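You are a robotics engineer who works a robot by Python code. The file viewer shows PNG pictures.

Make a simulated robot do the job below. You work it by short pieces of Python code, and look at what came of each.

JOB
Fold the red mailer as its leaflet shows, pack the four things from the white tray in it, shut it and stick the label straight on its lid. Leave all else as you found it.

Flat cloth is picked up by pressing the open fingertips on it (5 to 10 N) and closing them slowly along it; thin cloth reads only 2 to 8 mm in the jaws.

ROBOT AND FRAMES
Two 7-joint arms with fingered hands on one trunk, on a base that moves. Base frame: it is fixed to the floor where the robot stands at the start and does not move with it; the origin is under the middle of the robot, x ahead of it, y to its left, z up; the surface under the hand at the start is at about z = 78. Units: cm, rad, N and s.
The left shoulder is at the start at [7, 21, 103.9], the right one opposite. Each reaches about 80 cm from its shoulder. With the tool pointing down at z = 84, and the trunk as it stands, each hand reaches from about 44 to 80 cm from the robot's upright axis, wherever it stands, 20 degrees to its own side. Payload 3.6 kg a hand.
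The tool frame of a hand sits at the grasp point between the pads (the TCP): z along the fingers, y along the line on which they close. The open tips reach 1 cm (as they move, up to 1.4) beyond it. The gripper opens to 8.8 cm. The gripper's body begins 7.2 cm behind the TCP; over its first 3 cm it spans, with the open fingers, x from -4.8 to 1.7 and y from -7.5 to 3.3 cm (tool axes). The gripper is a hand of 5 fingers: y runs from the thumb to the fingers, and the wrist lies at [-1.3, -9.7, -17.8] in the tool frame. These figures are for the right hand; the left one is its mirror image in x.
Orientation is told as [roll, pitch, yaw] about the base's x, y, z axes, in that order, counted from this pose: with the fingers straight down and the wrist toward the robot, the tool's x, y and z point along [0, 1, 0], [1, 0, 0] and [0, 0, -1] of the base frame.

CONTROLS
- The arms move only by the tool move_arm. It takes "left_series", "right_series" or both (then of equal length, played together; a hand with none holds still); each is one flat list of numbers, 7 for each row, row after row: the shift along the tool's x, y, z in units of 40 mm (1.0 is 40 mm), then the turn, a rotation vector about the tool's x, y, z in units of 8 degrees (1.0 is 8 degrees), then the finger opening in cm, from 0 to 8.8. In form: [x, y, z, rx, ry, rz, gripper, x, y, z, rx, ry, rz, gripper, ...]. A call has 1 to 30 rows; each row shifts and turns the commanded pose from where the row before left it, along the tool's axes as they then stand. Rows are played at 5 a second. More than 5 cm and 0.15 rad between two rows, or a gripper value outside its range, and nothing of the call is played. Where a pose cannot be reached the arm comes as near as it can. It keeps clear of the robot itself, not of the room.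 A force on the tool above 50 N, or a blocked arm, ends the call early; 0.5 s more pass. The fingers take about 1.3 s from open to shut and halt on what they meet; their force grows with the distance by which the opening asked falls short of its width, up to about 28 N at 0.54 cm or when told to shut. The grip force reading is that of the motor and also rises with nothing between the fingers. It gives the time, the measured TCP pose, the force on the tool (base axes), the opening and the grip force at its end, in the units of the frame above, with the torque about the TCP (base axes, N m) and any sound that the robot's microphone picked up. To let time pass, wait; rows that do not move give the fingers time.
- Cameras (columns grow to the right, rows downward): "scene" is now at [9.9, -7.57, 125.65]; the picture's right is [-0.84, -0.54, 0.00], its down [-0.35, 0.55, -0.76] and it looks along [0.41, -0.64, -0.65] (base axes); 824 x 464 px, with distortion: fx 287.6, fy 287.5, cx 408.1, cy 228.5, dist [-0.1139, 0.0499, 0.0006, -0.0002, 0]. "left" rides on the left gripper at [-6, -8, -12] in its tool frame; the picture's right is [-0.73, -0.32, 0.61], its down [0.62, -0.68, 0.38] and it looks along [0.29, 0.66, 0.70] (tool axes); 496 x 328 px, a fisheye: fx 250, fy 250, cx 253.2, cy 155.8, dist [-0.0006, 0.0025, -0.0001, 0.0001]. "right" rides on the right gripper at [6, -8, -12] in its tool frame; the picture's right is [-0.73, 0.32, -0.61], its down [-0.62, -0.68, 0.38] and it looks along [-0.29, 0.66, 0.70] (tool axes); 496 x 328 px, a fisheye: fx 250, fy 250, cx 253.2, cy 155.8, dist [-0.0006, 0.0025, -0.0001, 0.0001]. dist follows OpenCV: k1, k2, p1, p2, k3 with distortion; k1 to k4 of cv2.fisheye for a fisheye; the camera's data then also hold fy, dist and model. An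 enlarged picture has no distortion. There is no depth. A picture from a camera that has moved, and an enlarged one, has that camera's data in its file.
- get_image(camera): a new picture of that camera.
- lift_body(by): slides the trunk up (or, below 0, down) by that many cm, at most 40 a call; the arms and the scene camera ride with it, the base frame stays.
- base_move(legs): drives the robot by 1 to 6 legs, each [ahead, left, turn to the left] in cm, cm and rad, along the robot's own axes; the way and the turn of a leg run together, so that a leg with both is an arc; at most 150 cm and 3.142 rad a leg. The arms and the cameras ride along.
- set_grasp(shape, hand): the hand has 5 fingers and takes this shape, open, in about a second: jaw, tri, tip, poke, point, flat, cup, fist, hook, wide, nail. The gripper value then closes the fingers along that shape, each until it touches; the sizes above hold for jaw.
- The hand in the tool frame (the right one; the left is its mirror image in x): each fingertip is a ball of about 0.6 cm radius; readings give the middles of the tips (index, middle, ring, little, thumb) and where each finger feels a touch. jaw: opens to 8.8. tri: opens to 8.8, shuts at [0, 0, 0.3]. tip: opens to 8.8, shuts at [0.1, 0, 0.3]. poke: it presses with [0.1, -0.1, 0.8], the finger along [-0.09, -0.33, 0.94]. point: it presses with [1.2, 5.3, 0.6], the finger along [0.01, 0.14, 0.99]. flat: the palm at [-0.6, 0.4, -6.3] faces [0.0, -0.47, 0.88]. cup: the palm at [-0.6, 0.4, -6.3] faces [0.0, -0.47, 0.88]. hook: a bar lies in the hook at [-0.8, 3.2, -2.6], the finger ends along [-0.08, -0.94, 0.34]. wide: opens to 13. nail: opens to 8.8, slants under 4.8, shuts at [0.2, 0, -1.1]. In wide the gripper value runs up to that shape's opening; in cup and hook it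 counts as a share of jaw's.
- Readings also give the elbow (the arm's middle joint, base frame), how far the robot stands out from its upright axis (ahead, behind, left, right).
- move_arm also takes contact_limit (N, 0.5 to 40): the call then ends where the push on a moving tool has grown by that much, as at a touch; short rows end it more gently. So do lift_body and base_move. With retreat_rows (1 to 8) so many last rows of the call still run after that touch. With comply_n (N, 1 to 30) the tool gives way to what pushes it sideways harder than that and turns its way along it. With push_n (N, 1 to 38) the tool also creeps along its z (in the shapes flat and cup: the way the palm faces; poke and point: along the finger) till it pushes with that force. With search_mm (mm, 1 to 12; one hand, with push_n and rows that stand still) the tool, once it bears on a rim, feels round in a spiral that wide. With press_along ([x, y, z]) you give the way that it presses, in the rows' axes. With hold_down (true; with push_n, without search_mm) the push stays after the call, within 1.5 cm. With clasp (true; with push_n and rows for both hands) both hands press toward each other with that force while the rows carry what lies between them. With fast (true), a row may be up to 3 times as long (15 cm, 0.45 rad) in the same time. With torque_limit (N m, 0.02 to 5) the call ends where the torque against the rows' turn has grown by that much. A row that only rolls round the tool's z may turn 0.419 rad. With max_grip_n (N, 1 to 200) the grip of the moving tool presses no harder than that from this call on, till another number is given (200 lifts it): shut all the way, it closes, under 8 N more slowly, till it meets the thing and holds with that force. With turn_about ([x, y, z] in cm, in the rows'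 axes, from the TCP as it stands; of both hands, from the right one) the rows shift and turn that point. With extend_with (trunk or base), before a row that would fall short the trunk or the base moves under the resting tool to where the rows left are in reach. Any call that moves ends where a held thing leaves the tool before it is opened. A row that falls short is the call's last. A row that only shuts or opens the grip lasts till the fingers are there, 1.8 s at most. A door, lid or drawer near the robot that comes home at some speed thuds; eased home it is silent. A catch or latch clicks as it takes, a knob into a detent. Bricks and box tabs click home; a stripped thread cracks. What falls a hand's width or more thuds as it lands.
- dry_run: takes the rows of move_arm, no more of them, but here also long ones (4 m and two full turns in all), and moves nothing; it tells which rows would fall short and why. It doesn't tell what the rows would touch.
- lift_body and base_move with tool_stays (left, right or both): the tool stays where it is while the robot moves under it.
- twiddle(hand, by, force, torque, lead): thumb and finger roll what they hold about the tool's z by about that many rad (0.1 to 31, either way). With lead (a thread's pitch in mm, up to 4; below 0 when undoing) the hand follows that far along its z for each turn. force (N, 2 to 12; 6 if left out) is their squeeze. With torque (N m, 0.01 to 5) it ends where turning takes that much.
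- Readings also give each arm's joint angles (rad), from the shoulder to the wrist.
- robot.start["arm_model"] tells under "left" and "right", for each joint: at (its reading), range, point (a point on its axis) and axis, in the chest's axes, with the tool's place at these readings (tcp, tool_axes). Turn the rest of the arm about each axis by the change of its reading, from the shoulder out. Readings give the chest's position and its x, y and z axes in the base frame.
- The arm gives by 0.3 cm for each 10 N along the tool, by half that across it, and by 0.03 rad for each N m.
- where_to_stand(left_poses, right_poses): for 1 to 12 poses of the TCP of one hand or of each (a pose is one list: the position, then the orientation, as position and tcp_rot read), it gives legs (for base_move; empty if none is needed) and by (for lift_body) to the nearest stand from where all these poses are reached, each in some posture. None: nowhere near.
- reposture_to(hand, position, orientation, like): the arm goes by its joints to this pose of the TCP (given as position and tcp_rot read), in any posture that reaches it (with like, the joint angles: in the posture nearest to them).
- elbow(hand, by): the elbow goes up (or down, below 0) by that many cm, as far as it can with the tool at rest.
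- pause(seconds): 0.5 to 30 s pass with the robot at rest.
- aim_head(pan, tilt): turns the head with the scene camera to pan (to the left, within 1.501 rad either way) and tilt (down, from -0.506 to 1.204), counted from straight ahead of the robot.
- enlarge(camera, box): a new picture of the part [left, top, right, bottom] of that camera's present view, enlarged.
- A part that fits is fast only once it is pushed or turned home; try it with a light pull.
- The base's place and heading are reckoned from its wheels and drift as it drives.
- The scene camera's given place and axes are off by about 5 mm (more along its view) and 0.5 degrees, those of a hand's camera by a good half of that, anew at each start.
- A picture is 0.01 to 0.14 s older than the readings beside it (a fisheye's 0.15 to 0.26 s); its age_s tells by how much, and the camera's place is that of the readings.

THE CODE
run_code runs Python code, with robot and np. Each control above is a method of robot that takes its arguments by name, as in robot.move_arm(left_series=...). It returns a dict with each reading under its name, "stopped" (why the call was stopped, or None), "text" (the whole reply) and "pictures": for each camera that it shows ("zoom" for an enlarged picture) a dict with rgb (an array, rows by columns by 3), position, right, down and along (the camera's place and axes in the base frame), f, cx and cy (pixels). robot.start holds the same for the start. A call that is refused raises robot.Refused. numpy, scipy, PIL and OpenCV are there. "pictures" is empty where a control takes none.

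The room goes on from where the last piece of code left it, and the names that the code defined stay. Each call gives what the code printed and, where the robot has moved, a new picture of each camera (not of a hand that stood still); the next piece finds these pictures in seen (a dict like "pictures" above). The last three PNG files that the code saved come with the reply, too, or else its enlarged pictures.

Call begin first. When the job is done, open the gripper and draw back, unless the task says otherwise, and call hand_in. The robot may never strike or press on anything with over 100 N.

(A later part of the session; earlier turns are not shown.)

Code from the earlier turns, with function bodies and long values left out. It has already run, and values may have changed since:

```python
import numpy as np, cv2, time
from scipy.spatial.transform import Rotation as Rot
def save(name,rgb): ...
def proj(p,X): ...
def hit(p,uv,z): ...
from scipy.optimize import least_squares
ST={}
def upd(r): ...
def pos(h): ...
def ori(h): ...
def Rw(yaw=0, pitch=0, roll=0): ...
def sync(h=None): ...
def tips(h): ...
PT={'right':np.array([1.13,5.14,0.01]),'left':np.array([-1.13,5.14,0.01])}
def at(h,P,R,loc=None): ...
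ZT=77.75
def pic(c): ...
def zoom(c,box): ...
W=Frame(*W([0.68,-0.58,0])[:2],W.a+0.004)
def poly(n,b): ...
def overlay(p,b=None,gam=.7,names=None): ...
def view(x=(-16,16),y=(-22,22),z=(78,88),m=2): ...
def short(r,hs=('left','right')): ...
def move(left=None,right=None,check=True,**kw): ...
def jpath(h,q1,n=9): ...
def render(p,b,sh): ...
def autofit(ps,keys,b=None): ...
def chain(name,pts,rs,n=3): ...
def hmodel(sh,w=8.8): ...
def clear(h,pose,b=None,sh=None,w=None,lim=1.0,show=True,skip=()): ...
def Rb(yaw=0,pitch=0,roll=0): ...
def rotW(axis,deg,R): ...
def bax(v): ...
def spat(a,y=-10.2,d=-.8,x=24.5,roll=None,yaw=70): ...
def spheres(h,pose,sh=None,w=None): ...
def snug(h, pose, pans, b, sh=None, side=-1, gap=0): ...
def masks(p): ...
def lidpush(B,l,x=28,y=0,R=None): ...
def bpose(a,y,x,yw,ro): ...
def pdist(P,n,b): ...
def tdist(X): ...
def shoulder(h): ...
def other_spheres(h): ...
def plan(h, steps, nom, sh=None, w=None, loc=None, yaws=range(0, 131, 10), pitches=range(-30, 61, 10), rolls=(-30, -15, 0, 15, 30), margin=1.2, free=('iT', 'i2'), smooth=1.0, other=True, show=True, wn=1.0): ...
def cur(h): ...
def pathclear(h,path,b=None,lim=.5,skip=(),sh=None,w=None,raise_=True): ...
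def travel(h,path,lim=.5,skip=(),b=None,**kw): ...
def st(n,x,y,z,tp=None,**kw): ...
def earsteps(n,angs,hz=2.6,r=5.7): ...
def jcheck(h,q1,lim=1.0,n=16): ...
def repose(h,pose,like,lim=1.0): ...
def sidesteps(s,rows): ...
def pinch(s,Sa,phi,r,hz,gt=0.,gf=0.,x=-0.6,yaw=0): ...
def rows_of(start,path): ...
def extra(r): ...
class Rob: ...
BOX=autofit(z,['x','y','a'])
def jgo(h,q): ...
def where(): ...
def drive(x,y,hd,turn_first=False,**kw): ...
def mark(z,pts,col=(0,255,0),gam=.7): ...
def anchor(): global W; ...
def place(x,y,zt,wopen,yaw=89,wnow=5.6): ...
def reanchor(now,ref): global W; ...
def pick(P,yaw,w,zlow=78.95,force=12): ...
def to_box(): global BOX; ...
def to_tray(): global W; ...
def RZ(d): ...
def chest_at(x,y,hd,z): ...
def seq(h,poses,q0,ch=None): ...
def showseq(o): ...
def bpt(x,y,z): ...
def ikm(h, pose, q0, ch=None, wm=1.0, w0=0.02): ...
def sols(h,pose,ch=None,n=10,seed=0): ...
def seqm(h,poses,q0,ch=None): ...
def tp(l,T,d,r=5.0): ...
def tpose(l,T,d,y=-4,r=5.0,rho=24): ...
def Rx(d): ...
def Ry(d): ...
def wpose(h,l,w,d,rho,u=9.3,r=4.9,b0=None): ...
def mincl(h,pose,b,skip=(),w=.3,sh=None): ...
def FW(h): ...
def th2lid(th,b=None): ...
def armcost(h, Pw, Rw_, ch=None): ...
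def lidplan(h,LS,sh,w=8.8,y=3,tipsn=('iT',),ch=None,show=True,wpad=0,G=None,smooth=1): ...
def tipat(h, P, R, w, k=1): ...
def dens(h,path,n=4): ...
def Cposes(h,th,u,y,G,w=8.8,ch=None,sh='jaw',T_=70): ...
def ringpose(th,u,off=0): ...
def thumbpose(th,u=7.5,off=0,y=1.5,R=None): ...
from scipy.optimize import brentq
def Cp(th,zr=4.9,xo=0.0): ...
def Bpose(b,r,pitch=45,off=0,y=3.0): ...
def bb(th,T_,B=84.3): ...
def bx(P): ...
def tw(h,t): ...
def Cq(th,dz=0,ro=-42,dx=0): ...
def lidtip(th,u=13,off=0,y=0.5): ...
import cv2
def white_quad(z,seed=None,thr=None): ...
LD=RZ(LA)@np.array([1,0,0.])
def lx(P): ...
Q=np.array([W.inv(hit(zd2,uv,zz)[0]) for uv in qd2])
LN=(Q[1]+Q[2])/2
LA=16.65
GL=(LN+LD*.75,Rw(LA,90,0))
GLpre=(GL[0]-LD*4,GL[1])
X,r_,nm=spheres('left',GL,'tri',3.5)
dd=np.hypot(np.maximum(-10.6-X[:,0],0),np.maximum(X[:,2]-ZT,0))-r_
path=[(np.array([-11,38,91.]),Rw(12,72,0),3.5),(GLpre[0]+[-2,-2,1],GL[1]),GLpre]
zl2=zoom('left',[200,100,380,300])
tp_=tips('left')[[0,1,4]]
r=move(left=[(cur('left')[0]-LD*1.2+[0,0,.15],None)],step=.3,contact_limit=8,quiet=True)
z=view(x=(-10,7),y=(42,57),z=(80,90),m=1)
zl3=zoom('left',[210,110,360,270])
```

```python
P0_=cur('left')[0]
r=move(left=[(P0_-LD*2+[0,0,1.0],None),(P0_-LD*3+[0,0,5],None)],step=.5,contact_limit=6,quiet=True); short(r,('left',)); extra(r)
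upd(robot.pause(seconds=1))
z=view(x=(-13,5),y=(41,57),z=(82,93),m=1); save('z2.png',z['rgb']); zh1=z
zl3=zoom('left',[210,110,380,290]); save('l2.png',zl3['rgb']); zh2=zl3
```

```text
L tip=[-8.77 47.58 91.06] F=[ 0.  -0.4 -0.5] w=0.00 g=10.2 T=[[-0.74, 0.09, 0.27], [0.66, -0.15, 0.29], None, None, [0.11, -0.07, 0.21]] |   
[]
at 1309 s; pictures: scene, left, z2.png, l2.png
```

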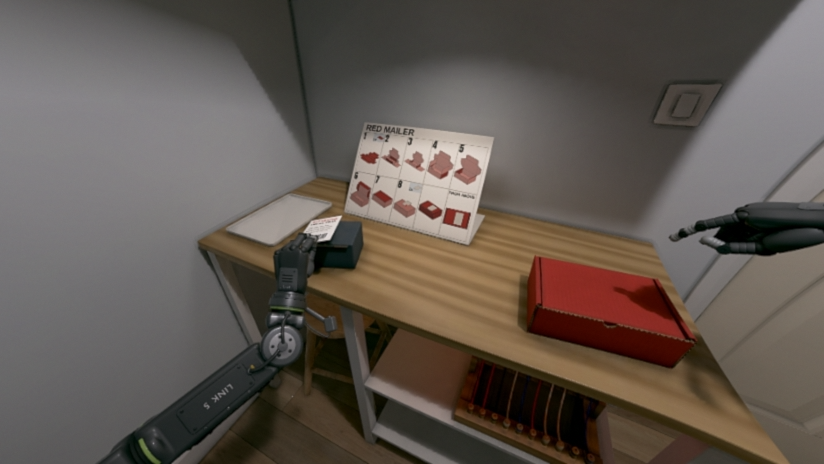

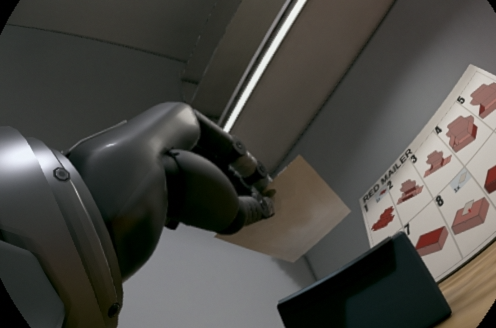

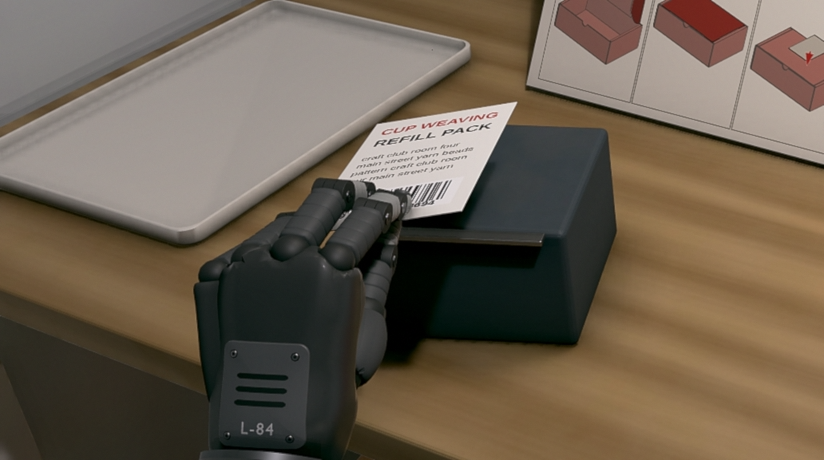

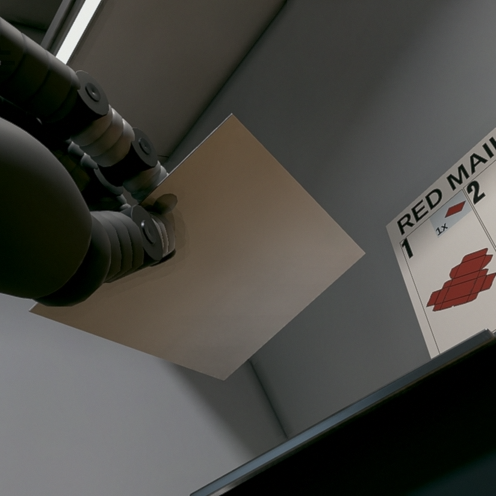

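```python
LC={'FR':[5.7,-3.8,0],'NR':[-5.7,-3.8,0],'NL':[-5.7,3.8,0],'FL':[5.7,3.8,0]}
def fitlabel(obs,P0,R0_,verbose=True):
    def f(v):
        R=Rot.from_rotvec(v[3:]).as_matrix()@R0_; o=[]
        for p,cs,w,bias in obs:
            for k,uv in cs.items():
                X=W(P0+v[:3]+R@np.array(LC[k])); d=np.linalg.norm(X-np.array(p['position']))
                o+=list(w*(np.ravel(proj(p,X))+np.array(bias)*p['f']-uv)/p['f']*d)
        return np.array(o)
    s=least_squares(f,np.zeros(6)); P=P0+s.x[:3]; R=Rot.from_rotvec(s.x[3:]).as_matrix()@R0_
    if verbose: print('res',s.fun.round(2),'\n P',P.round(2),'ypr',Rot.from_matrix(R).as_euler('ZYX',degrees=True).round(1))
    return P,R
HB=np.array([4,-7])/830
oh=[(zh1,{'FR':(517,101),'FL':(377,123),'NR':(461,212)},1,(0,0)),(zh2,{'NR':(232,113),'FR':(366,253),'FL':(223,380),'NL':(29,311)},1,HB)]
Pl_,Rl_=fitlabel(oh,cur('left')[0]+LD*4.8,RZ(LA))
fitlabel(oh[1:],Pl_,Rl_)
def inhand(P,R):
    Rh=W.R.T@ori('left'); return Rh.T@(P-W.inv(pos('left'))),Rh.T@R
LH=inhand(Pl_,Rl_); print(LH[0].round(2),LH[1].round(3))
print('tips in label frame',((tips('left')-Pl_)@Rl_).round(2))
```

```text
res [-0.05 -0.   -0.1   0.01  0.03 -0.03  0.01  0.01  0.07 -0.04  0.08 -0.03
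 -0.06  0.03] 
 P [-4.66 49.95 90.24] ypr [ 20.3   3.9 -10.1]
res [ 0.02  0.01 -0.02 -0.    0.02  0.   -0.02 -0.01] 
 P [-4.58 50.03 90.3 ] ypr [ 20.7   4.1 -10.3]
[ 0.41 -0.3   5.03] [[ 0.064  0.982  0.176]
 [-0.07  -0.171  0.983]
 [ 0.995 -0.075  0.058]]
tips in label frame [[ -4.71  -0.87   0.34]
 [ -4.71   0.67   0.2 ]
 [-10.33   2.5   -0.48]
 [-10.63   3.5   -0.41]
 [ -4.78  -0.02  -0.58]]
at 1309 s; pictures: none, as the robot has not moved
```

```python
r=upd(robot.lift_body(by=4)); sync()
r=move(left=[(np.array([-11,33,96.]),Rw(3,80,0))],quiet=True); print(ST['left_joint angles'])
drive(-57,-16,0); short(ST if False else r,('left',))
upd(robot.aim_head(pan=0.15,tilt=0.7))
z=view(x=(-9,10),y=(-21,6),z=(78,88),m=1)
res=autofit([z],['x','y','a']); save('o.png',overlay(z,res,names=['lid','F']))
print(cur('left')[0],cur('right')[0],ST['left_joint angles'],ST['right_joint angles'])
```

```text
[0.016, 0.721, -0.333, 2.346, -1.101, -0.735, 1.497]
at [-56.4 -16.2  -0.4] 
L tip=[-4.92  5.12 96.32] F=[-1.2 -0.   1. ] w=0.00 g=10.2 T=[[-0.82, 0.12, 0.15], [0.68, -0.13, 0.32], None, None, [0.01, -0.12, 0.36]] |   
fit {'x': 1.79, 'y': -7.54, 'a': 0.82} 4457
[-5.31199768  5.94997404 95.94      ] [  2.21252627 -45.0107681  103.14      ] [0.016, 0.723, -0.332, 2.346, -1.101, -0.733, 1.499] [1.375, 0.918, -0.754, 1.328, 1.792, -1.417, -0.576]
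at 1315 s; pictures: scene, right, left, o.png
```

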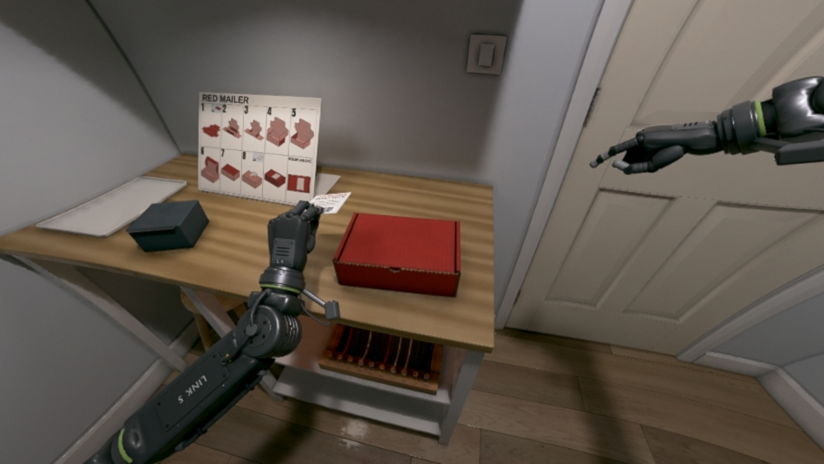

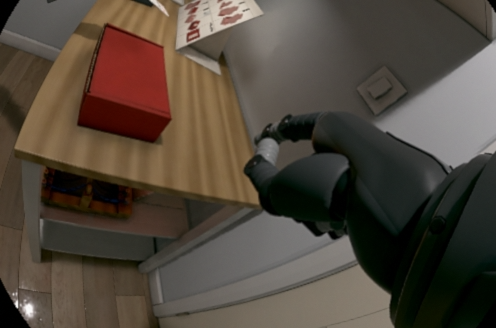

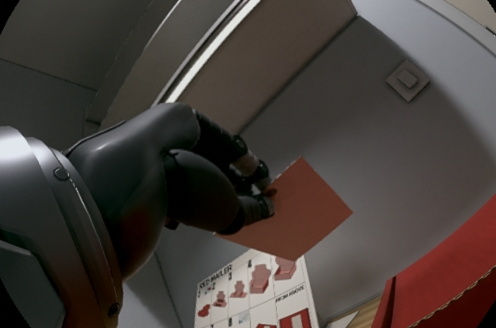

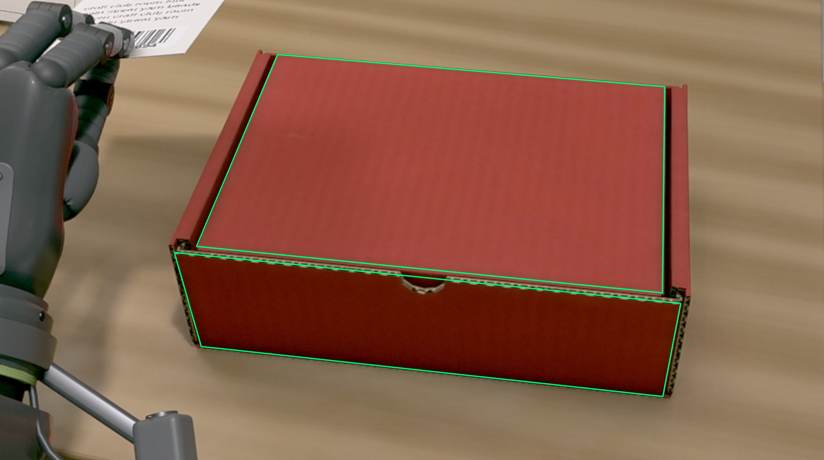

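```python
BOX.update(x=res['x'],y=res['y'],a=res['a'])
LIDZ=7.8
def labpose(al,h,dx=0,dy=0,da=0):
    R=RZ(BOX['a']+da)@Ry(al); far=bpt(5.7+dx,-2.05+dy,LIDZ+h); return far-R@np.array([5.7,0,0]),R
def handfor(P,R):
    Rh=R@LH[1].T; return (P-Rh@LH[0],W.R@Rh)
for al in (11,14,17):
    p=handfor(*labpose(al,0)); print(al,bx(p[0])); clear('left',p,w=0,lim=1.5)
AL=15
hov=handfor(*labpose(AL,1.5)); path=[(hov[0]+[-1,3,4],hov[1]),hov]
showseq(seq('left',dens('left',path,2),ST['left_joint angles']))
r=travel('left',path,lim=.8,quiet=True); short(r,('left',)); print(ST['left_joint angles'])
upd(robot.pause(seconds=.5))
zs=view(x=(-8,10),y=(-21,6),z=(84,90),m=1)
Pn,Rn=labpose(AL,1.5); cs=np.array([Pn+Rn@np.array(LC[k]) for k in LC]); save('z.png',mark(zs,cs))
zh=zoom('left',[210,110,380,290]); save('l2.png',mark(zh,cs))
```

```text
11 [-4.87 -2.12  9.78]
   [('F', {'t1': -0.8, 't0': 1.0, 't2': 1.2}), ('lid', {'t1': -0.2, 't2': 0.1, 'tT': 0.8}), ('T', {'t1': -0.2, 't2': 0.7})]
14 [-4.75 -2.12 10.33]
   [('F', {'t1': -0.1, 't0': 1.2}), ('lid', {'t1': 0.4, 't2': 0.8, 'tT': 1.4}), ('T', {'t1': 0.4, 't2': 1.2})]
17 [-4.6  -2.12 10.87]
   [('F', {'t1': 0.6}), ('lid', {'t1': 1.0, 't2': 1.4}), ('T', {'t1': 1.0})]
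    [ 0.14  0.61 -0.51  2.3  -1.12 -0.71  1.34] e=0.00 m=0.22(4)
    [ 0.24  0.5  -0.66  2.22 -1.11 -0.69  1.21] e=0.00 m=0.29(4)
    [ 0.23  0.45 -0.69  2.15 -1.23 -0.68  1.28] e=0.00 m=0.36(4)
    [ 0.23  0.41 -0.73  2.07 -1.34 -0.67  1.36] e=0.00 m=0.44(4)
L tip=[ -2.48 -10.54  90.08] F=[-0.2  0.3  0. ] w=0.00 g=9.7 T=[[-0.75, 0.08, 0.24], [0.71, -0.1, 0.26], None, None, [0.08, 0.07, 0.36]] |   
[0.211, 0.405, -0.712, 2.082, -1.342, -0.661, 1.356]
at 1318 s; pictures: scene, left, z.png, l2.png
```

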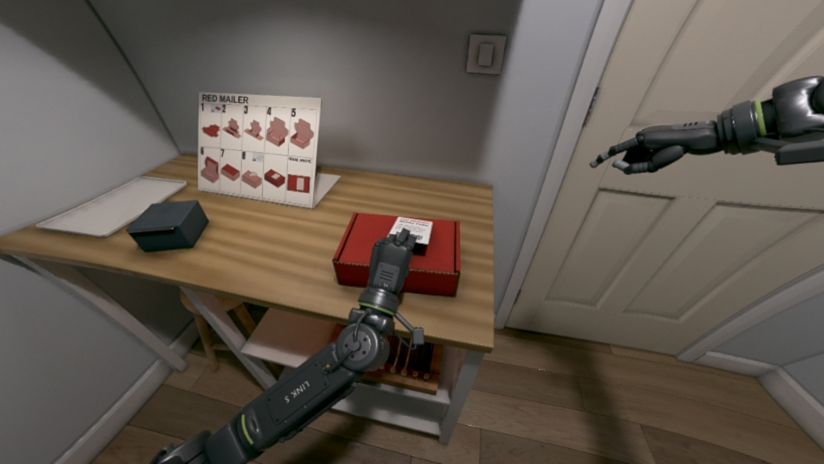

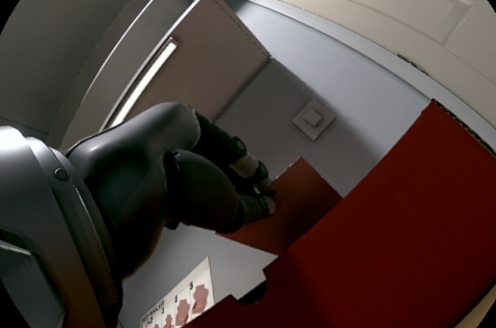

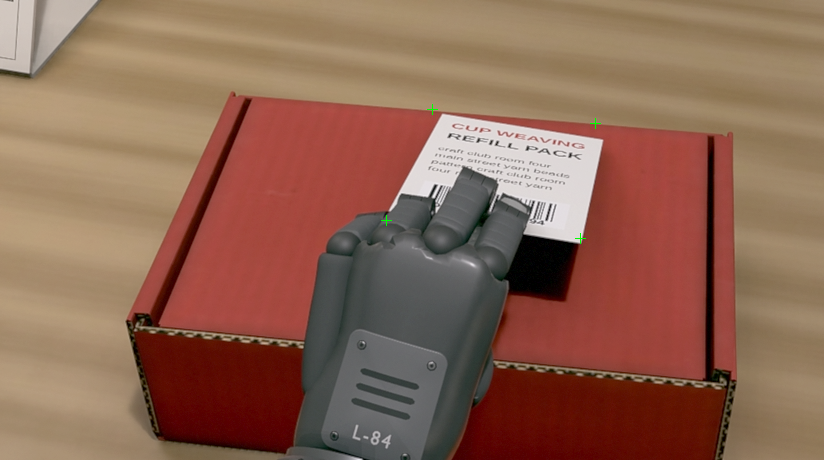

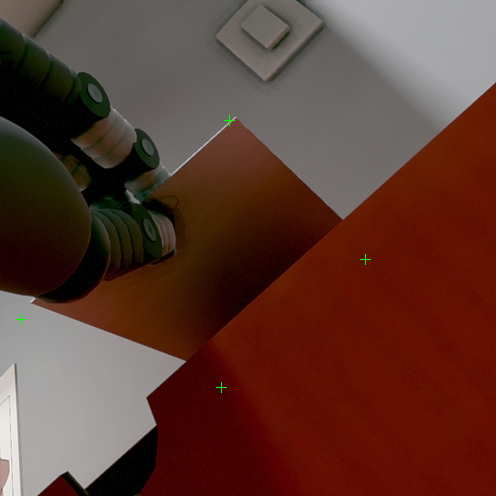

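```python
RPIN=Rb(60,10,0)
pin0=at('right',bpt(5.2,-12,16),RPIN,PT['right'])
showseq(seq('right',dens('right',[pin0],3),ST['right_joint angles']))
r=travel('right',[pin0],lim=2,quiet=True); upd(robot.pause(seconds=.5))
zs=view(x=(-8,10),y=(-21,6),z=(84,90),m=1); save('z.png',zs['rgb'])
pr=pic('right'); uv=np.array([np.ravel(proj(pr,W(c))) for c in cs]); print(uv.round())
lo=uv.min(0)-25; hi=uv.max(0)+25
zr=zoom('right',[int(max(lo[0],0)),int(max(lo[1],0)),int(min(hi[0],496)),int(min(hi[1],328))]); save('r.png',mark(zr,np.r_[cs,tips('right')[:1],tips('left')[:1]]))
```

```text
[ 1.34  0.82 -0.82  1.4   1.72 -1.32 -0.5 ] e=0.00 m=0.09(6)
    [ 1.32  0.69 -0.9   1.41  1.62 -1.25 -0.43] e=0.00 m=0.16(6)
    [ 1.31  0.54 -0.97  1.35  1.54 -1.19 -0.39] e=0.00 m=0.22(6)
[[210. 125.]
 [119.  65.]
 [134.  23.]
 [205.  79.]]
at 1322 s; pictures: scene, right, z.png, r.png
```

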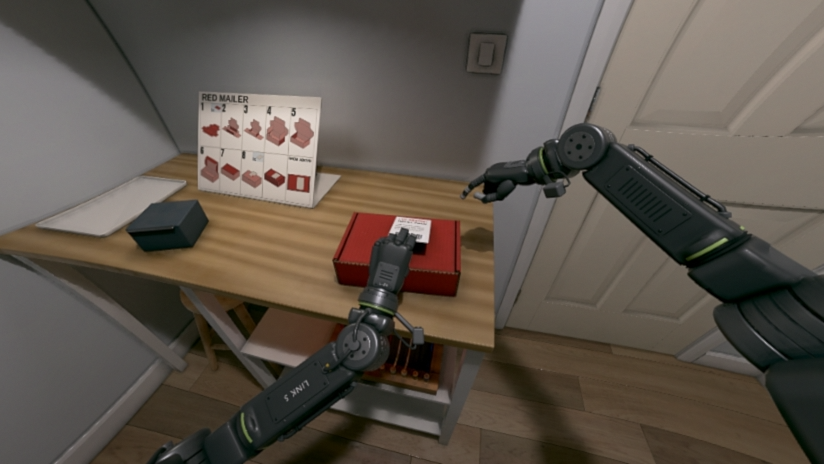

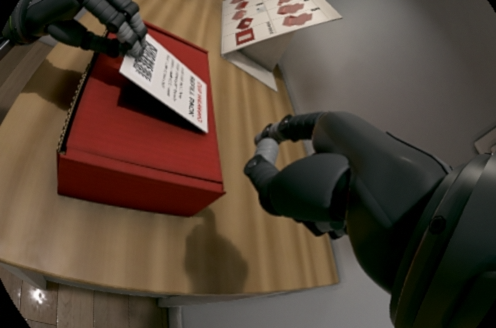

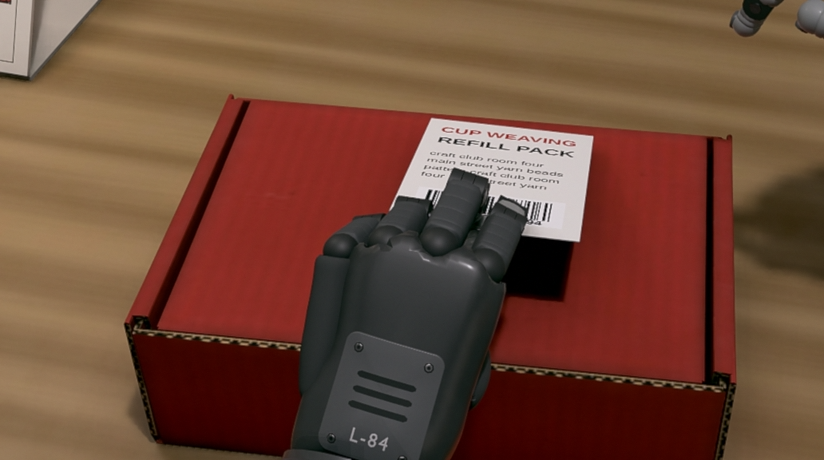

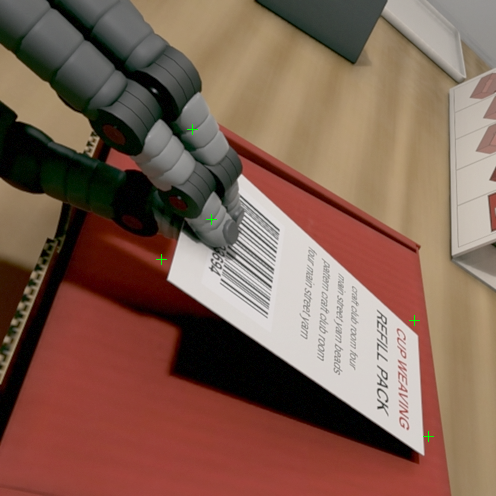

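```python
def labcorners(z,thr=110):
    rgb=z['rgb'].astype(int); m=((rgb.min(2)>thr)&(rgb.max(2)-rgb.min(2)<40)).astype(np.uint8)
    m=cv2.morphologyEx(m,cv2.MORPH_CLOSE,np.ones((5,5),np.uint8))
    n,lab,stt,cen=cv2.connectedComponentsWithStats(m); c=np.ravel(proj(z,W(bpt(2,-2,9))))
    k=1+np.argmin([np.linalg.norm(cen[i]-c)+(1e4 if stt[i,4]<3000 else 0) for i in range(1,n)])
    yy,xx=np.nonzero(lab==k); p=np.c_[xx,yy].astype(float)
    return {'FL':p[np.argmin(p@[.55,1])],'FR':p[np.argmax(p@[1,-.8])],'NR':p[np.argmax(p@[1,.8])]}
for i in range(4):
    upd(robot.pause(seconds=1)); z=view(x=(-8,10),y=(-21,6),z=(84,90),m=1); c=labcorners(z)
    print({k:v.tolist() for k,v in c.items()},bx(hit(z,c['FL'],ZT+LIDZ+.7)[0]*0+W.inv(hit(z,c['FL'],ZT+LIDZ+.7)[0])),bx(W.inv(hit(z,c['FR'],ZT+LIDZ+.7)[0])),ST['left_finger_force'])
save('z.png',z['rgb'])
pr=pic('right'); zr=zoom('right',[40,0,250,230]); save('r.png',overlay(zr,names=['lid','F','SR']))
```

```text
{'FL': [428.0, 122.0], 'FR': [590.0, 135.0], 'NR': [579.0, 237.0]} [6.01 1.98 8.5 ] [ 6.05 -5.65  8.5 ] 9.3
{'FL': [438.0, 124.0], 'FR': [598.0, 138.0], 'NR': [580.0, 239.0]} [5.92 1.49 8.5 ] [ 5.87 -6.03  8.5 ] 10.0
{'FL': [440.0, 123.0], 'FR': [600.0, 140.0], 'NR': [580.0, 240.0]} [6.01 1.41 8.5 ] [ 5.74 -6.13  8.5 ] 10.5
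{'FL': [440.0, 123.0], 'FR': [600.0, 140.0], 'NR': [580.0, 240.0]} [6.01 1.41 8.5 ] [ 5.74 -6.13  8.5 ] 10.2
at 1326 s; pictures: scene, z.png, r.png
```

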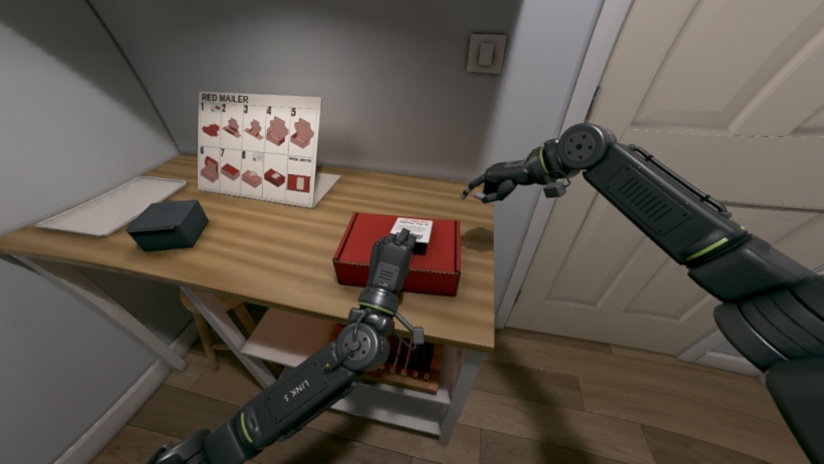

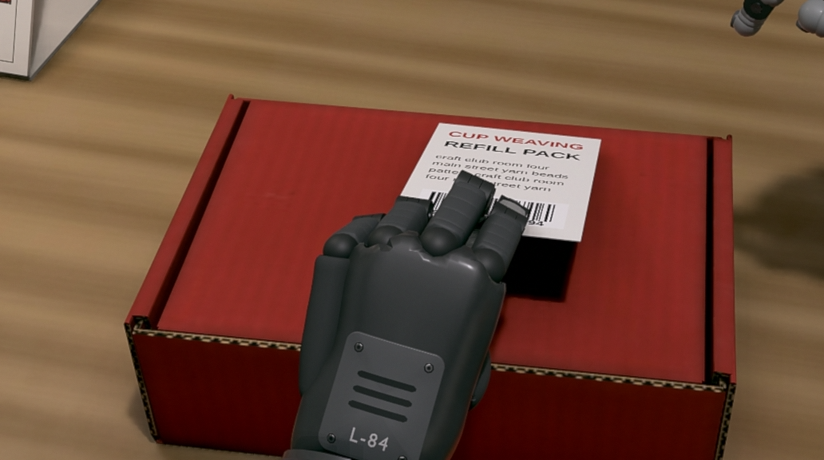

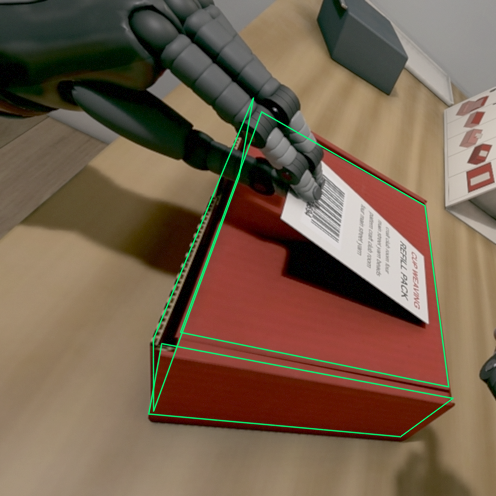

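```python
ob=[(z,{'FL':(439,123),'FR':(601,139),'NR':(581,241)},1,(0,0)),(zr,{'NR':(281,219),'FR':(428,324),'FL':(423,228)},1,np.array([0,3])/zr['f'])]
Pl_,Rl_=fitlabel(ob,*labpose(AL,1.5))
print({k:bx(Pl_+Rl_@np.array(v)).tolist() for k,v in LC.items()})
print('tips in label frame',((tips('left')-Pl_)@Rl_).round(2)[[0,1,4]])
```

```text
res [-0.42 -0.66 -0.39 -0.06  0.69 -0.07 -0.35 -0.14 -0.23 -0.63 -0.03  1.11] 
 P [ 1.77 -9.95 88.94] ypr [ 5.  18.6  8.4]
{'FR': [5.43, -5.79, 8.85], 'NR': [-5.35, -6.57, 12.48], 'NL': [-5.54, 0.96, 13.54], 'FL': [5.24, 1.74, 9.9]}
tips in label frame [[-4.38 -0.32 -0.21]
 [-4.23  1.08 -0.42]
 [-4.34  0.42 -1.27]]
at 1326 s; pictures: none, as the robot has not moved
```

```python
z=view(x=(-7,8),y=(-14,-3),z=(85,91),m=1); save('z.png',z['rgb'])
zr=zoom('right',[105,20,225,145]); save('r.png',zr['rgb'])
zh=zoom('left',[210,130,360,280]); save('l2.png',zh['rgb'])
for p_ in (z,zr,zh): print(p_['rgb'].shape,p_['f'],p_['cx'],p_['cy'],p_.get('age_s'),p_.get('fy'))
```

```text
(460, 824, 3) 1666.4 456.3 183.1 0.048 None
(496, 496, 3) 754.5 579.0 528.4 0.192 None
(496, 496, 3) 715.9 136.7 78.8 0.227 None
at 1326 s; pictures: z.png, r.png, l2.png
```

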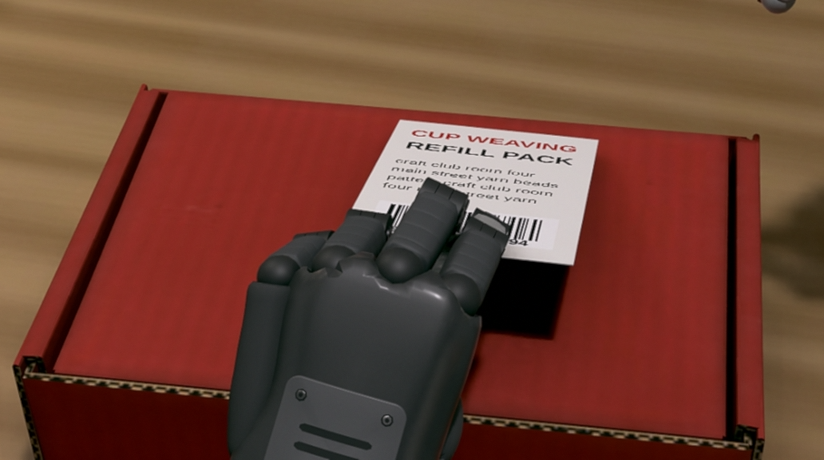

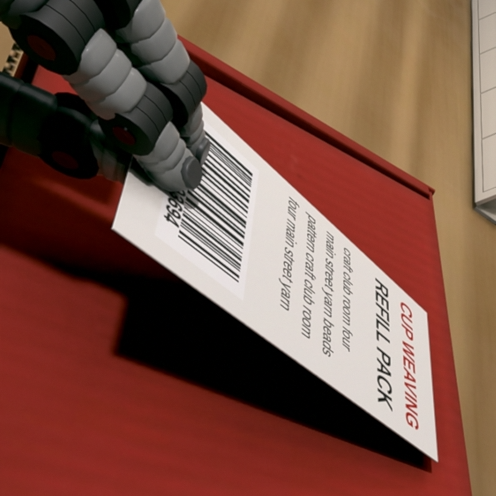

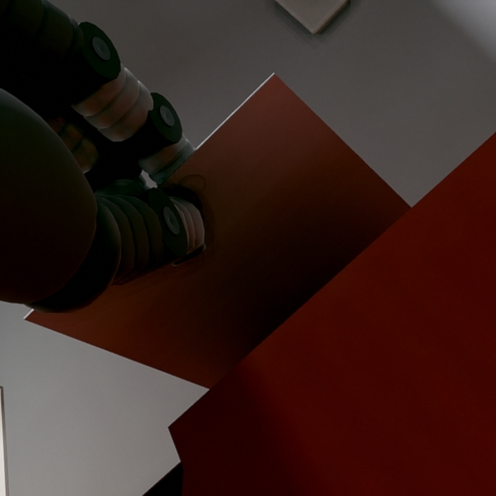

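```python
ob=[(z,{'FL':(400,120),'FR':(599,139),'NR':(574,265)},1,(0,0)),(zr,{'NR':(111,229),'FR':(437,461),'FL':(426,312)},.6,np.array([0,3])/565),(zh,{'NR':(274,72),'NL':(24,319)},1,HB)]
Pl_,Rl_=fitlabel(ob,*labpose(AL,1.5))
print({k:bx(Pl_+Rl_@np.array(v)).tolist() for k,v in LC.items()})
print('tips in label frame',((tips('left')-Pl_)@Rl_).round(2)[[0,1,4]])
LH=inhand(Pl_,Rl_); print(LH[0].round(2),LH[1].round(3))
for al in (18,20,22):
    p=handfor(*labpose(al,0)); print(al,bx(p[0]),Rot.from_matrix(W.R.T@p[1]@cur('left')[1].T@W.R).as_rotvec(degrees=True).round(1)); clear('left',p,w=0,lim=1.5)
```

```text
res [ 0.03 -0.05  0.01  0.03  0.05 -0.05  0.01 -0.13 -0.06 -0.06 -0.05 -0.05
  0.08  0.05  0.03  0.04] 
 P [ 2.23 -9.8  88.13] ypr [-0.6 18.3  0.4]
{'FR': [5.72, -6.2, 8.56], 'NR': [-5.1, -5.93, 12.14], 'NL': [-4.89, 1.67, 12.2], 'FL': [5.93, 1.4, 8.62]}
tips in label frame [[-5.04 -0.85  0.41]
 [-5.01  0.57  0.35]
 [-5.07 -0.01 -0.56]]
[ 0.25 -0.67  5.26] [[ 0.03   0.986  0.165]
 [-0.123 -0.16   0.979]
 [ 0.992 -0.05   0.116]]
18 [-4.77 -2.14 11.2 ] [-0.4 -0.3  1.6]
   [('F', {'t1': 0.8}), ('lid', {'t1': 1.2}), ('T', {'t1': 1.2})]
20 [-4.65 -2.14 11.57] [-0.4  1.7  1.6]
   [('F', {'t1': 1.3})]
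22 [-4.51 -2.14 11.93] [-0.4  3.7  1.6]
   []
at 1326 s; pictures: none, as the robot has not moved
```

```python
def meas(show=True):
    z=view(x=(-7,8),y=(-14,-3),z=(85,91),m=1); c=labcorners(z)
    P={k:bx(W.inv(hit(z,c[k],ZT+LIDZ+.02)[0])) for k in('FL','FR')}; d=P['FL']-P['FR']
    print({k:v.tolist() for k,v in c.items()},P,'mid',((P['FL']+P['FR'])/2).round(2),'ang %.1f len %.2f'%(np.degrees(np.arctan2(-d[0],d[1])),np.linalg.norm(d)))
    return z,c
p1=handfor(*labpose(18.5,.5)); p2=handfor(*labpose(18.5,-.15))
pin1=at('right',bpt(5.0,-2.05,11.2),RPIN,PT['right'])
r=move(left=[p1,p2],right=[(cur('right')[0]*.5+pin1[0]*.5,RPIN),(pin1[0]+bax([1.5,-2,2.5]),RPIN)],quiet=True); short(r,('left',))
upd(robot.pause(seconds=.5))
z,c=meas(); save('z.png',z['rgb'])
pr=pic('right'); save('r.png',pr['rgb'])
```

```text
L tip=[ -2.4  -10.5   89.22] F=[0.8 0.5 0. ] w=0.00 g=9.6 T=[[-0.76, 0.13, 0.3], [0.87, -0.14, 0.32], None, None, [0.07, -0.08, 0.24]] |   
{'FL': [389.0, 132.0], 'FR': [586.0, 151.0], 'NR': [574.0, 282.0]} {'FL': array([6.04, 1.91, 7.82]), 'FR': array([ 5.9 , -5.71,  7.82])} mid [ 5.97 -1.9   7.82] ang -1.1 len 7.62
at 1328 s; pictures: scene, right, left, z.png, r.png
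```

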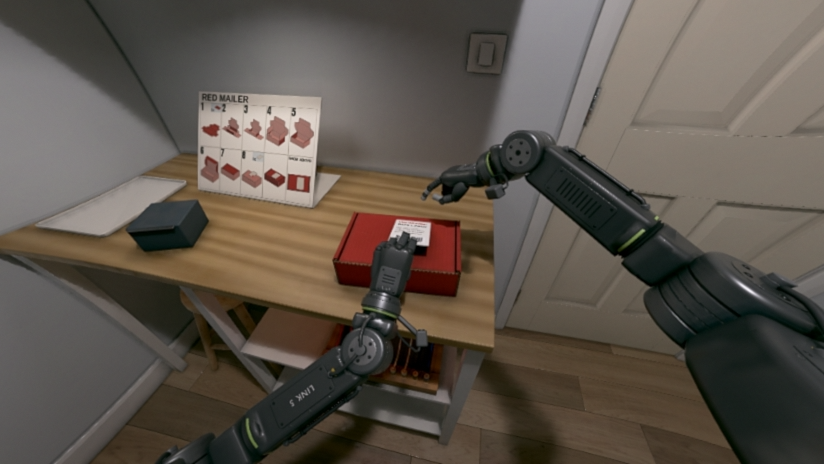

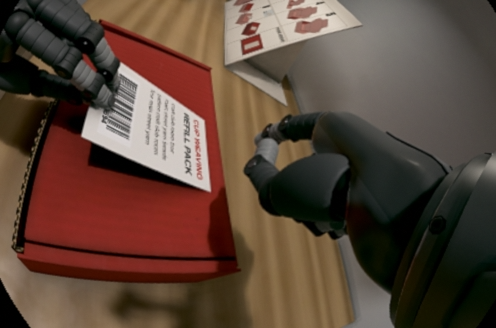

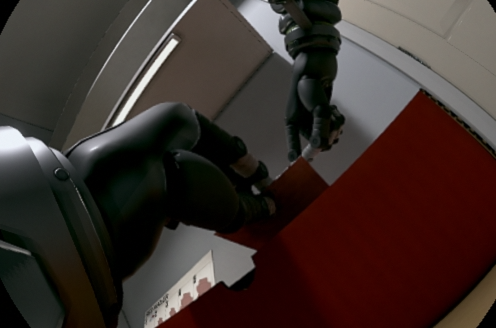

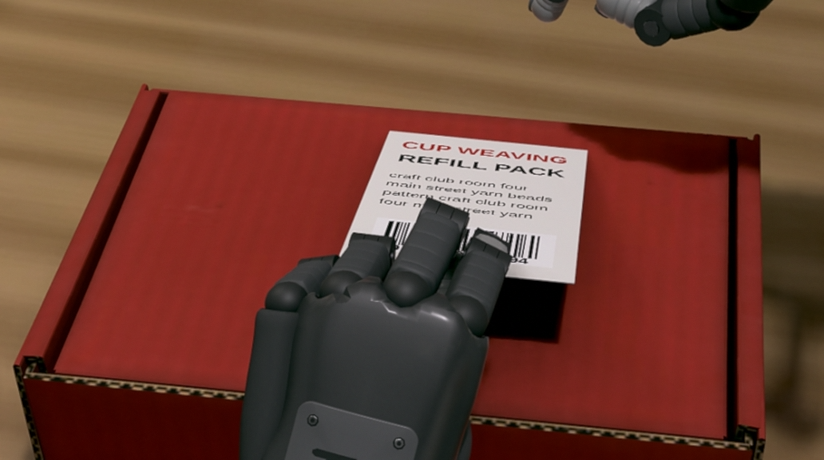

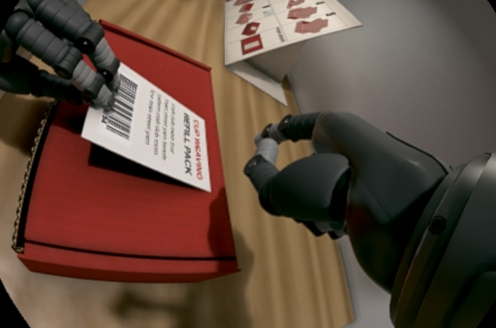

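```python
lidc=np.array([bx(W.inv(hit(z,uv,zz_)[0])) for uv,zz_ in [((167,93),ZT+7.8),((728,137),ZT+7.8),((723,438),ZT+7.6),((55,371),ZT+7.6)]]); print(lidc); e=np.roll(lidc,-1,0)-lidc; print(np.degrees(np.arctan2(e[:,1],e[:,0])).round(1),lidc.mean(0))
def yawof(z,c):
    FR=W.inv(hit(z,c['FR'],ZT+LIDZ+.02)[0]); h=brentq(lambda h:np.linalg.norm(W.inv(hit(z,c['NR'],ZT+h)[0])-FR)-11.4,7,13.5) if False else None
    NRs=[bx(W.inv(hit(z,c['NR'],ZT+h)[0])) for h in (11.0,11.4,11.8)]
    for N in NRs: d=bx(FR)-N; print('  NR',N,'len %.2f yaw %.1f'%(np.linalg.norm(d),np.degrees(np.arctan2(d[1],d[0]))))
yawof(z,c)
zh=zoom('left',[210,130,360,280]); save('l2.png',zh['rgb'])
zr=zoom('right',[70,30,230,205]); save('r.png',zr['rgb'])
```

```text
[[  7.35  11.05   7.8 ]
 [  7.51 -11.08   7.8 ]
 [ -7.68 -11.01   7.6 ]
 [ -7.68  10.85   7.6 ]]
[-89.6 179.7  90.    0.8] [-0.125  -0.0475  7.7   ]
  NR [-4.75 -5.89 11.  ] len 11.12 yaw 1.0
  NR [-5.17 -5.9  11.4 ] len 11.64 yaw 1.0
  NR [-5.6  -5.91 11.8 ] len 12.17 yaw 1.0
at 1328 s; pictures: l2.png, r.png
```

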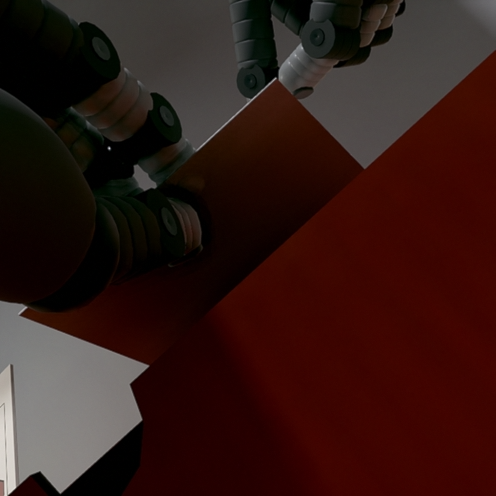

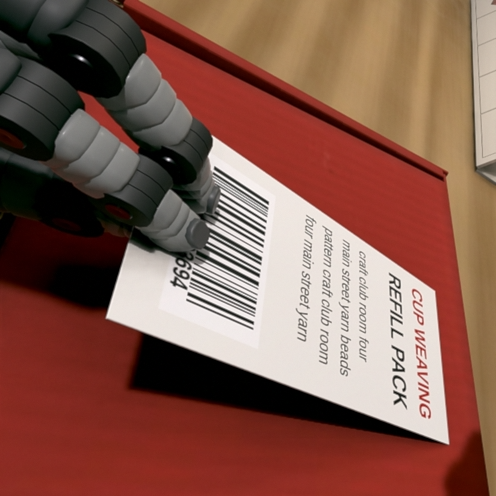

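```python
Pf=bpt(5.9,-1.9,7.8); Pc_,Rc_=cur('left'); Rd=RZ(-.6)
r=move(left=[(Pf+Rd@(Pc_-Pf)+bax([-.25,-.12,-.05]),W.R@Rd@W.R.T@Rc_)],right=[pin1],quiet=True)
z,c=meas(); yawof(z,c)
pin2=at('right',bpt(4.95,-2.0,8.45),RPIN,PT['right'])
r=move(right=[pin2],step=.3,contact_limit=3,quiet=True); short(r); print(bx(tips('right'))[0])
z=view(x=(-7,8),y=(-14,-3),z=(85,91),m=1); save('z.png',z['rgb']); print(labcorners(z))
```

```text
{'FL': [393.0, 138.0], 'FR': [586.0, 184.0], 'NR': [570.0, 288.0]} {'FL': array([5.69, 1.7 , 7.82]), 'FR': array([ 3.95, -5.84,  7.82])} mid [ 4.82 -2.07  7.82] ang -13.0 len 7.74
  NR [-5.04 -5.78 11.  ] len 9.54 yaw -0.4
  NR [-5.46 -5.79 11.4 ] len 10.07 yaw -0.3
  NR [-5.88 -5.8  11.8 ] len 10.61 yaw -0.2
L tip=[ -2.67 -10.51  89.24] F=[1.1 0.5 0.7] w=0.00 g=9.9 T=[[-0.84, 0.05, 0.33], [0.67, -0.11, 0.3], None, None, [0.19, -0.07, 0.32]] | R tip=[ 6.84 -9.36 86.3 ] F=[ 0.3 -0.7  2.5] w=0.00 g=0.1 T=[[1.28, 5.22, 0.3], None, None, None, None] |   
[ 5.03 -1.89  8.55]
{'FL': array([388., 140.]), 'FR': array([580., 196.]), 'NR': array([569., 287.])}
at 1331 s; pictures: scene, right, z.png
```

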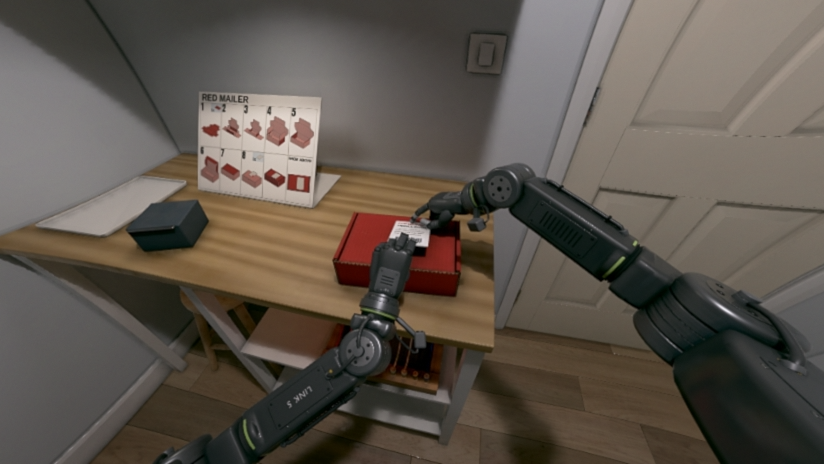

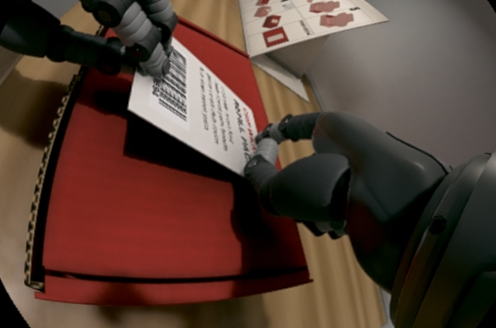

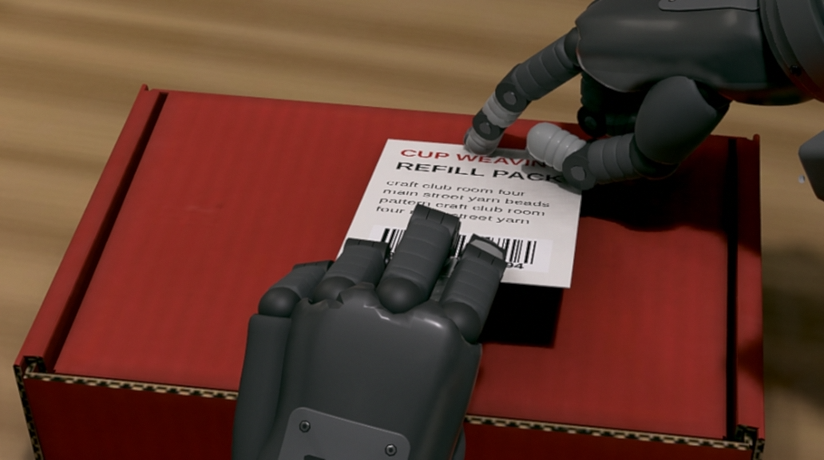

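```python
r=move(right=[(None,None)],hold=4,push_n=3,hold_down=True,quiet=True); short(r,('right',))
Pc_,Rc_=cur('left'); yv=(W.R.T@Rc_)[:,1]
r=move(left=[(Pc_+yv*.55,None,1.4)],hold=3,step=.3,quiet=True); short(r)
z=view(x=(-7,8),y=(-14,-3),z=(85,91),m=1); save('z.png',z['rgb']); print(labcorners(z))
Pc_=cur('left')[0]
r=move(left=[(Pc_+bax([-1.2,0,0]),None),(Pc_+bax([-3.5,0,.5]),None)],step=.25,contact_limit=6,quiet=True); short(r); extra(r)
z=view(x=(-7,8),y=(-14,-3),z=(85,91),m=1); save('z2.png',z['rgb']); print(labcorners(z))
```

```text
R tip=[ 6.81 -9.31 86.41] F=[-0.4 -0.1  2.1] w=8.07 g=0.0 T=[[1.27, 5.2, 0.28], None, None, None, None] |   
L tip=[ -2.55 -10.63  90.68] F=[-0.9  0.4  0. ] w=1.21 g=0.1 | R tip=[ 6.93 -9.51 86.22] F=[0.9 0.3 3.7] w=0.00 g=0.0 T=[[1.22, 5.21, 0.4], None, None, None, None] |   
{'FL': array([390., 139.]), 'FR': array([580., 196.]), 'NR': array([569., 289.])}
L tip=[ -5.97 -10.74  90.99] F=[-0.9 -0.5 -0.5] w=1.21 g=0.0 | R tip=[ 6.89 -9.54 86.18] F=[-1.4 -1.2  3.9] w=0.00 g=0.0 T=[[1.07, 5.22, 0.4], None, None, None, None] |   
[]
{'FL': array([390., 139.]), 'FR': array([581., 216.]), 'NR': array([565., 380.])}
at 1338 s; pictures: scene, left, z.png, z2.png
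```

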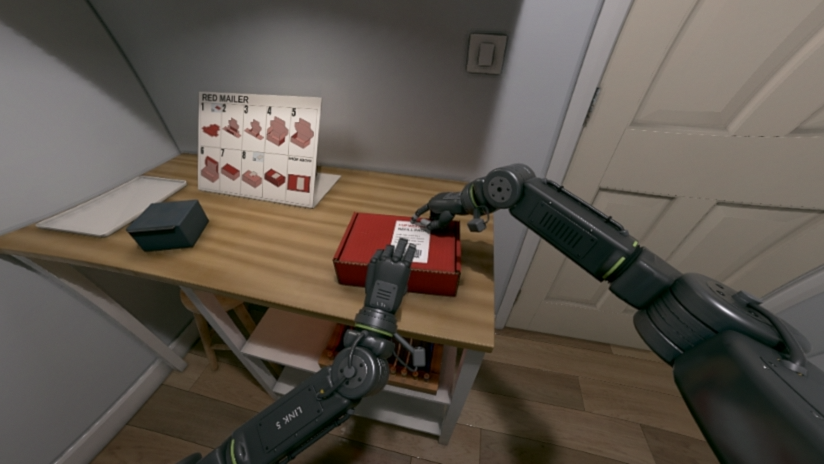

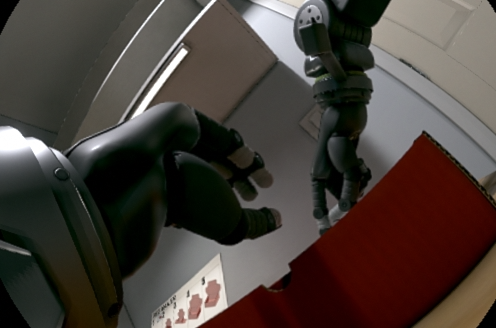

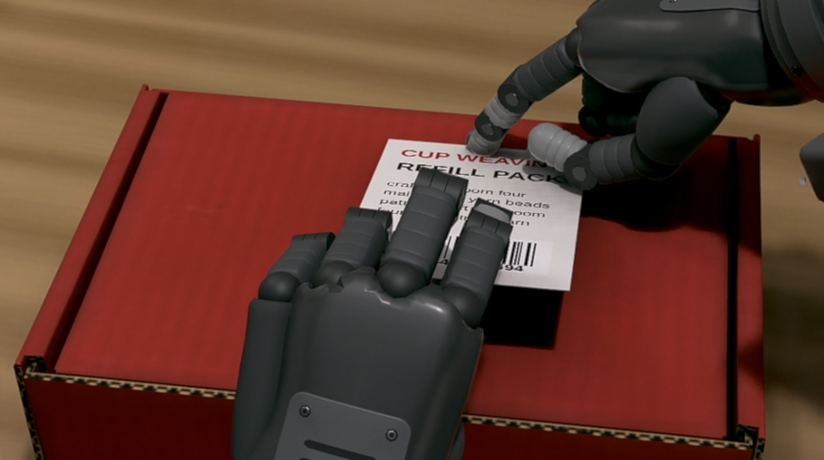

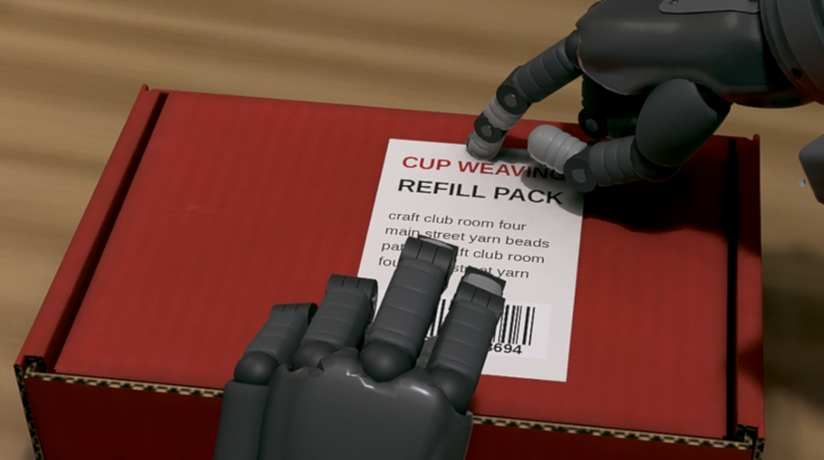

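```python
Pc_,Rc_=cur('left')
r=move(left=[(Pc_+[-1,2,4],None),(np.array([-7,14,96.]),Rw(0,65,0))],quiet=True)
sync(); r=move(right=[(cur('right')[0]+[0,0,2],None),(cur('right')[0]+[1,-6,6],None)],quiet=True)
upd(robot.pause(seconds=.5))
def labmeas():
    z=view(x=(-7,8),y=(-14,-3),z=(85,91),m=1); c=np.ravel(proj(z,W(bpt(0,-2,7.8)))).astype(int)
    q=white_quad(z,seed=(int(c[0]),int(c[1])),thr=105); zl_=lambda x:7.8-(7.65-x)*.0133
    P=[]
    for uv in q:
        p=bx(W.inv(hit(z,uv,ZT+7.75)[0])); P.append(bx(W.inv(hit(z,uv,ZT+zl_(p[0]))[0])))
    P=np.array(P); e=np.roll(P,-1,0)-P
    print(P[:,:2].tolist(),'centre',P.mean(0).round(2),'len',np.linalg.norm(e,axis=1).round(2),'ang',((np.degrees(np.arctan2(e[:,1],e[:,0]))+45)%90-45).round(1))
    return z,q
z,q=labmeas(); save('z.png',z['rgb'])
```

```text
[[5.6, 1.73], [5.59, -5.9], [-6.02, -5.88], [-6.02, 1.73]] centre [-0.21 -2.08  7.7 ] len [ 7.63 11.61  7.61 11.62] ang [-0.1 -0.1  0.   0. ]
at 1343 s; pictures: scene, right, left, z.png
```

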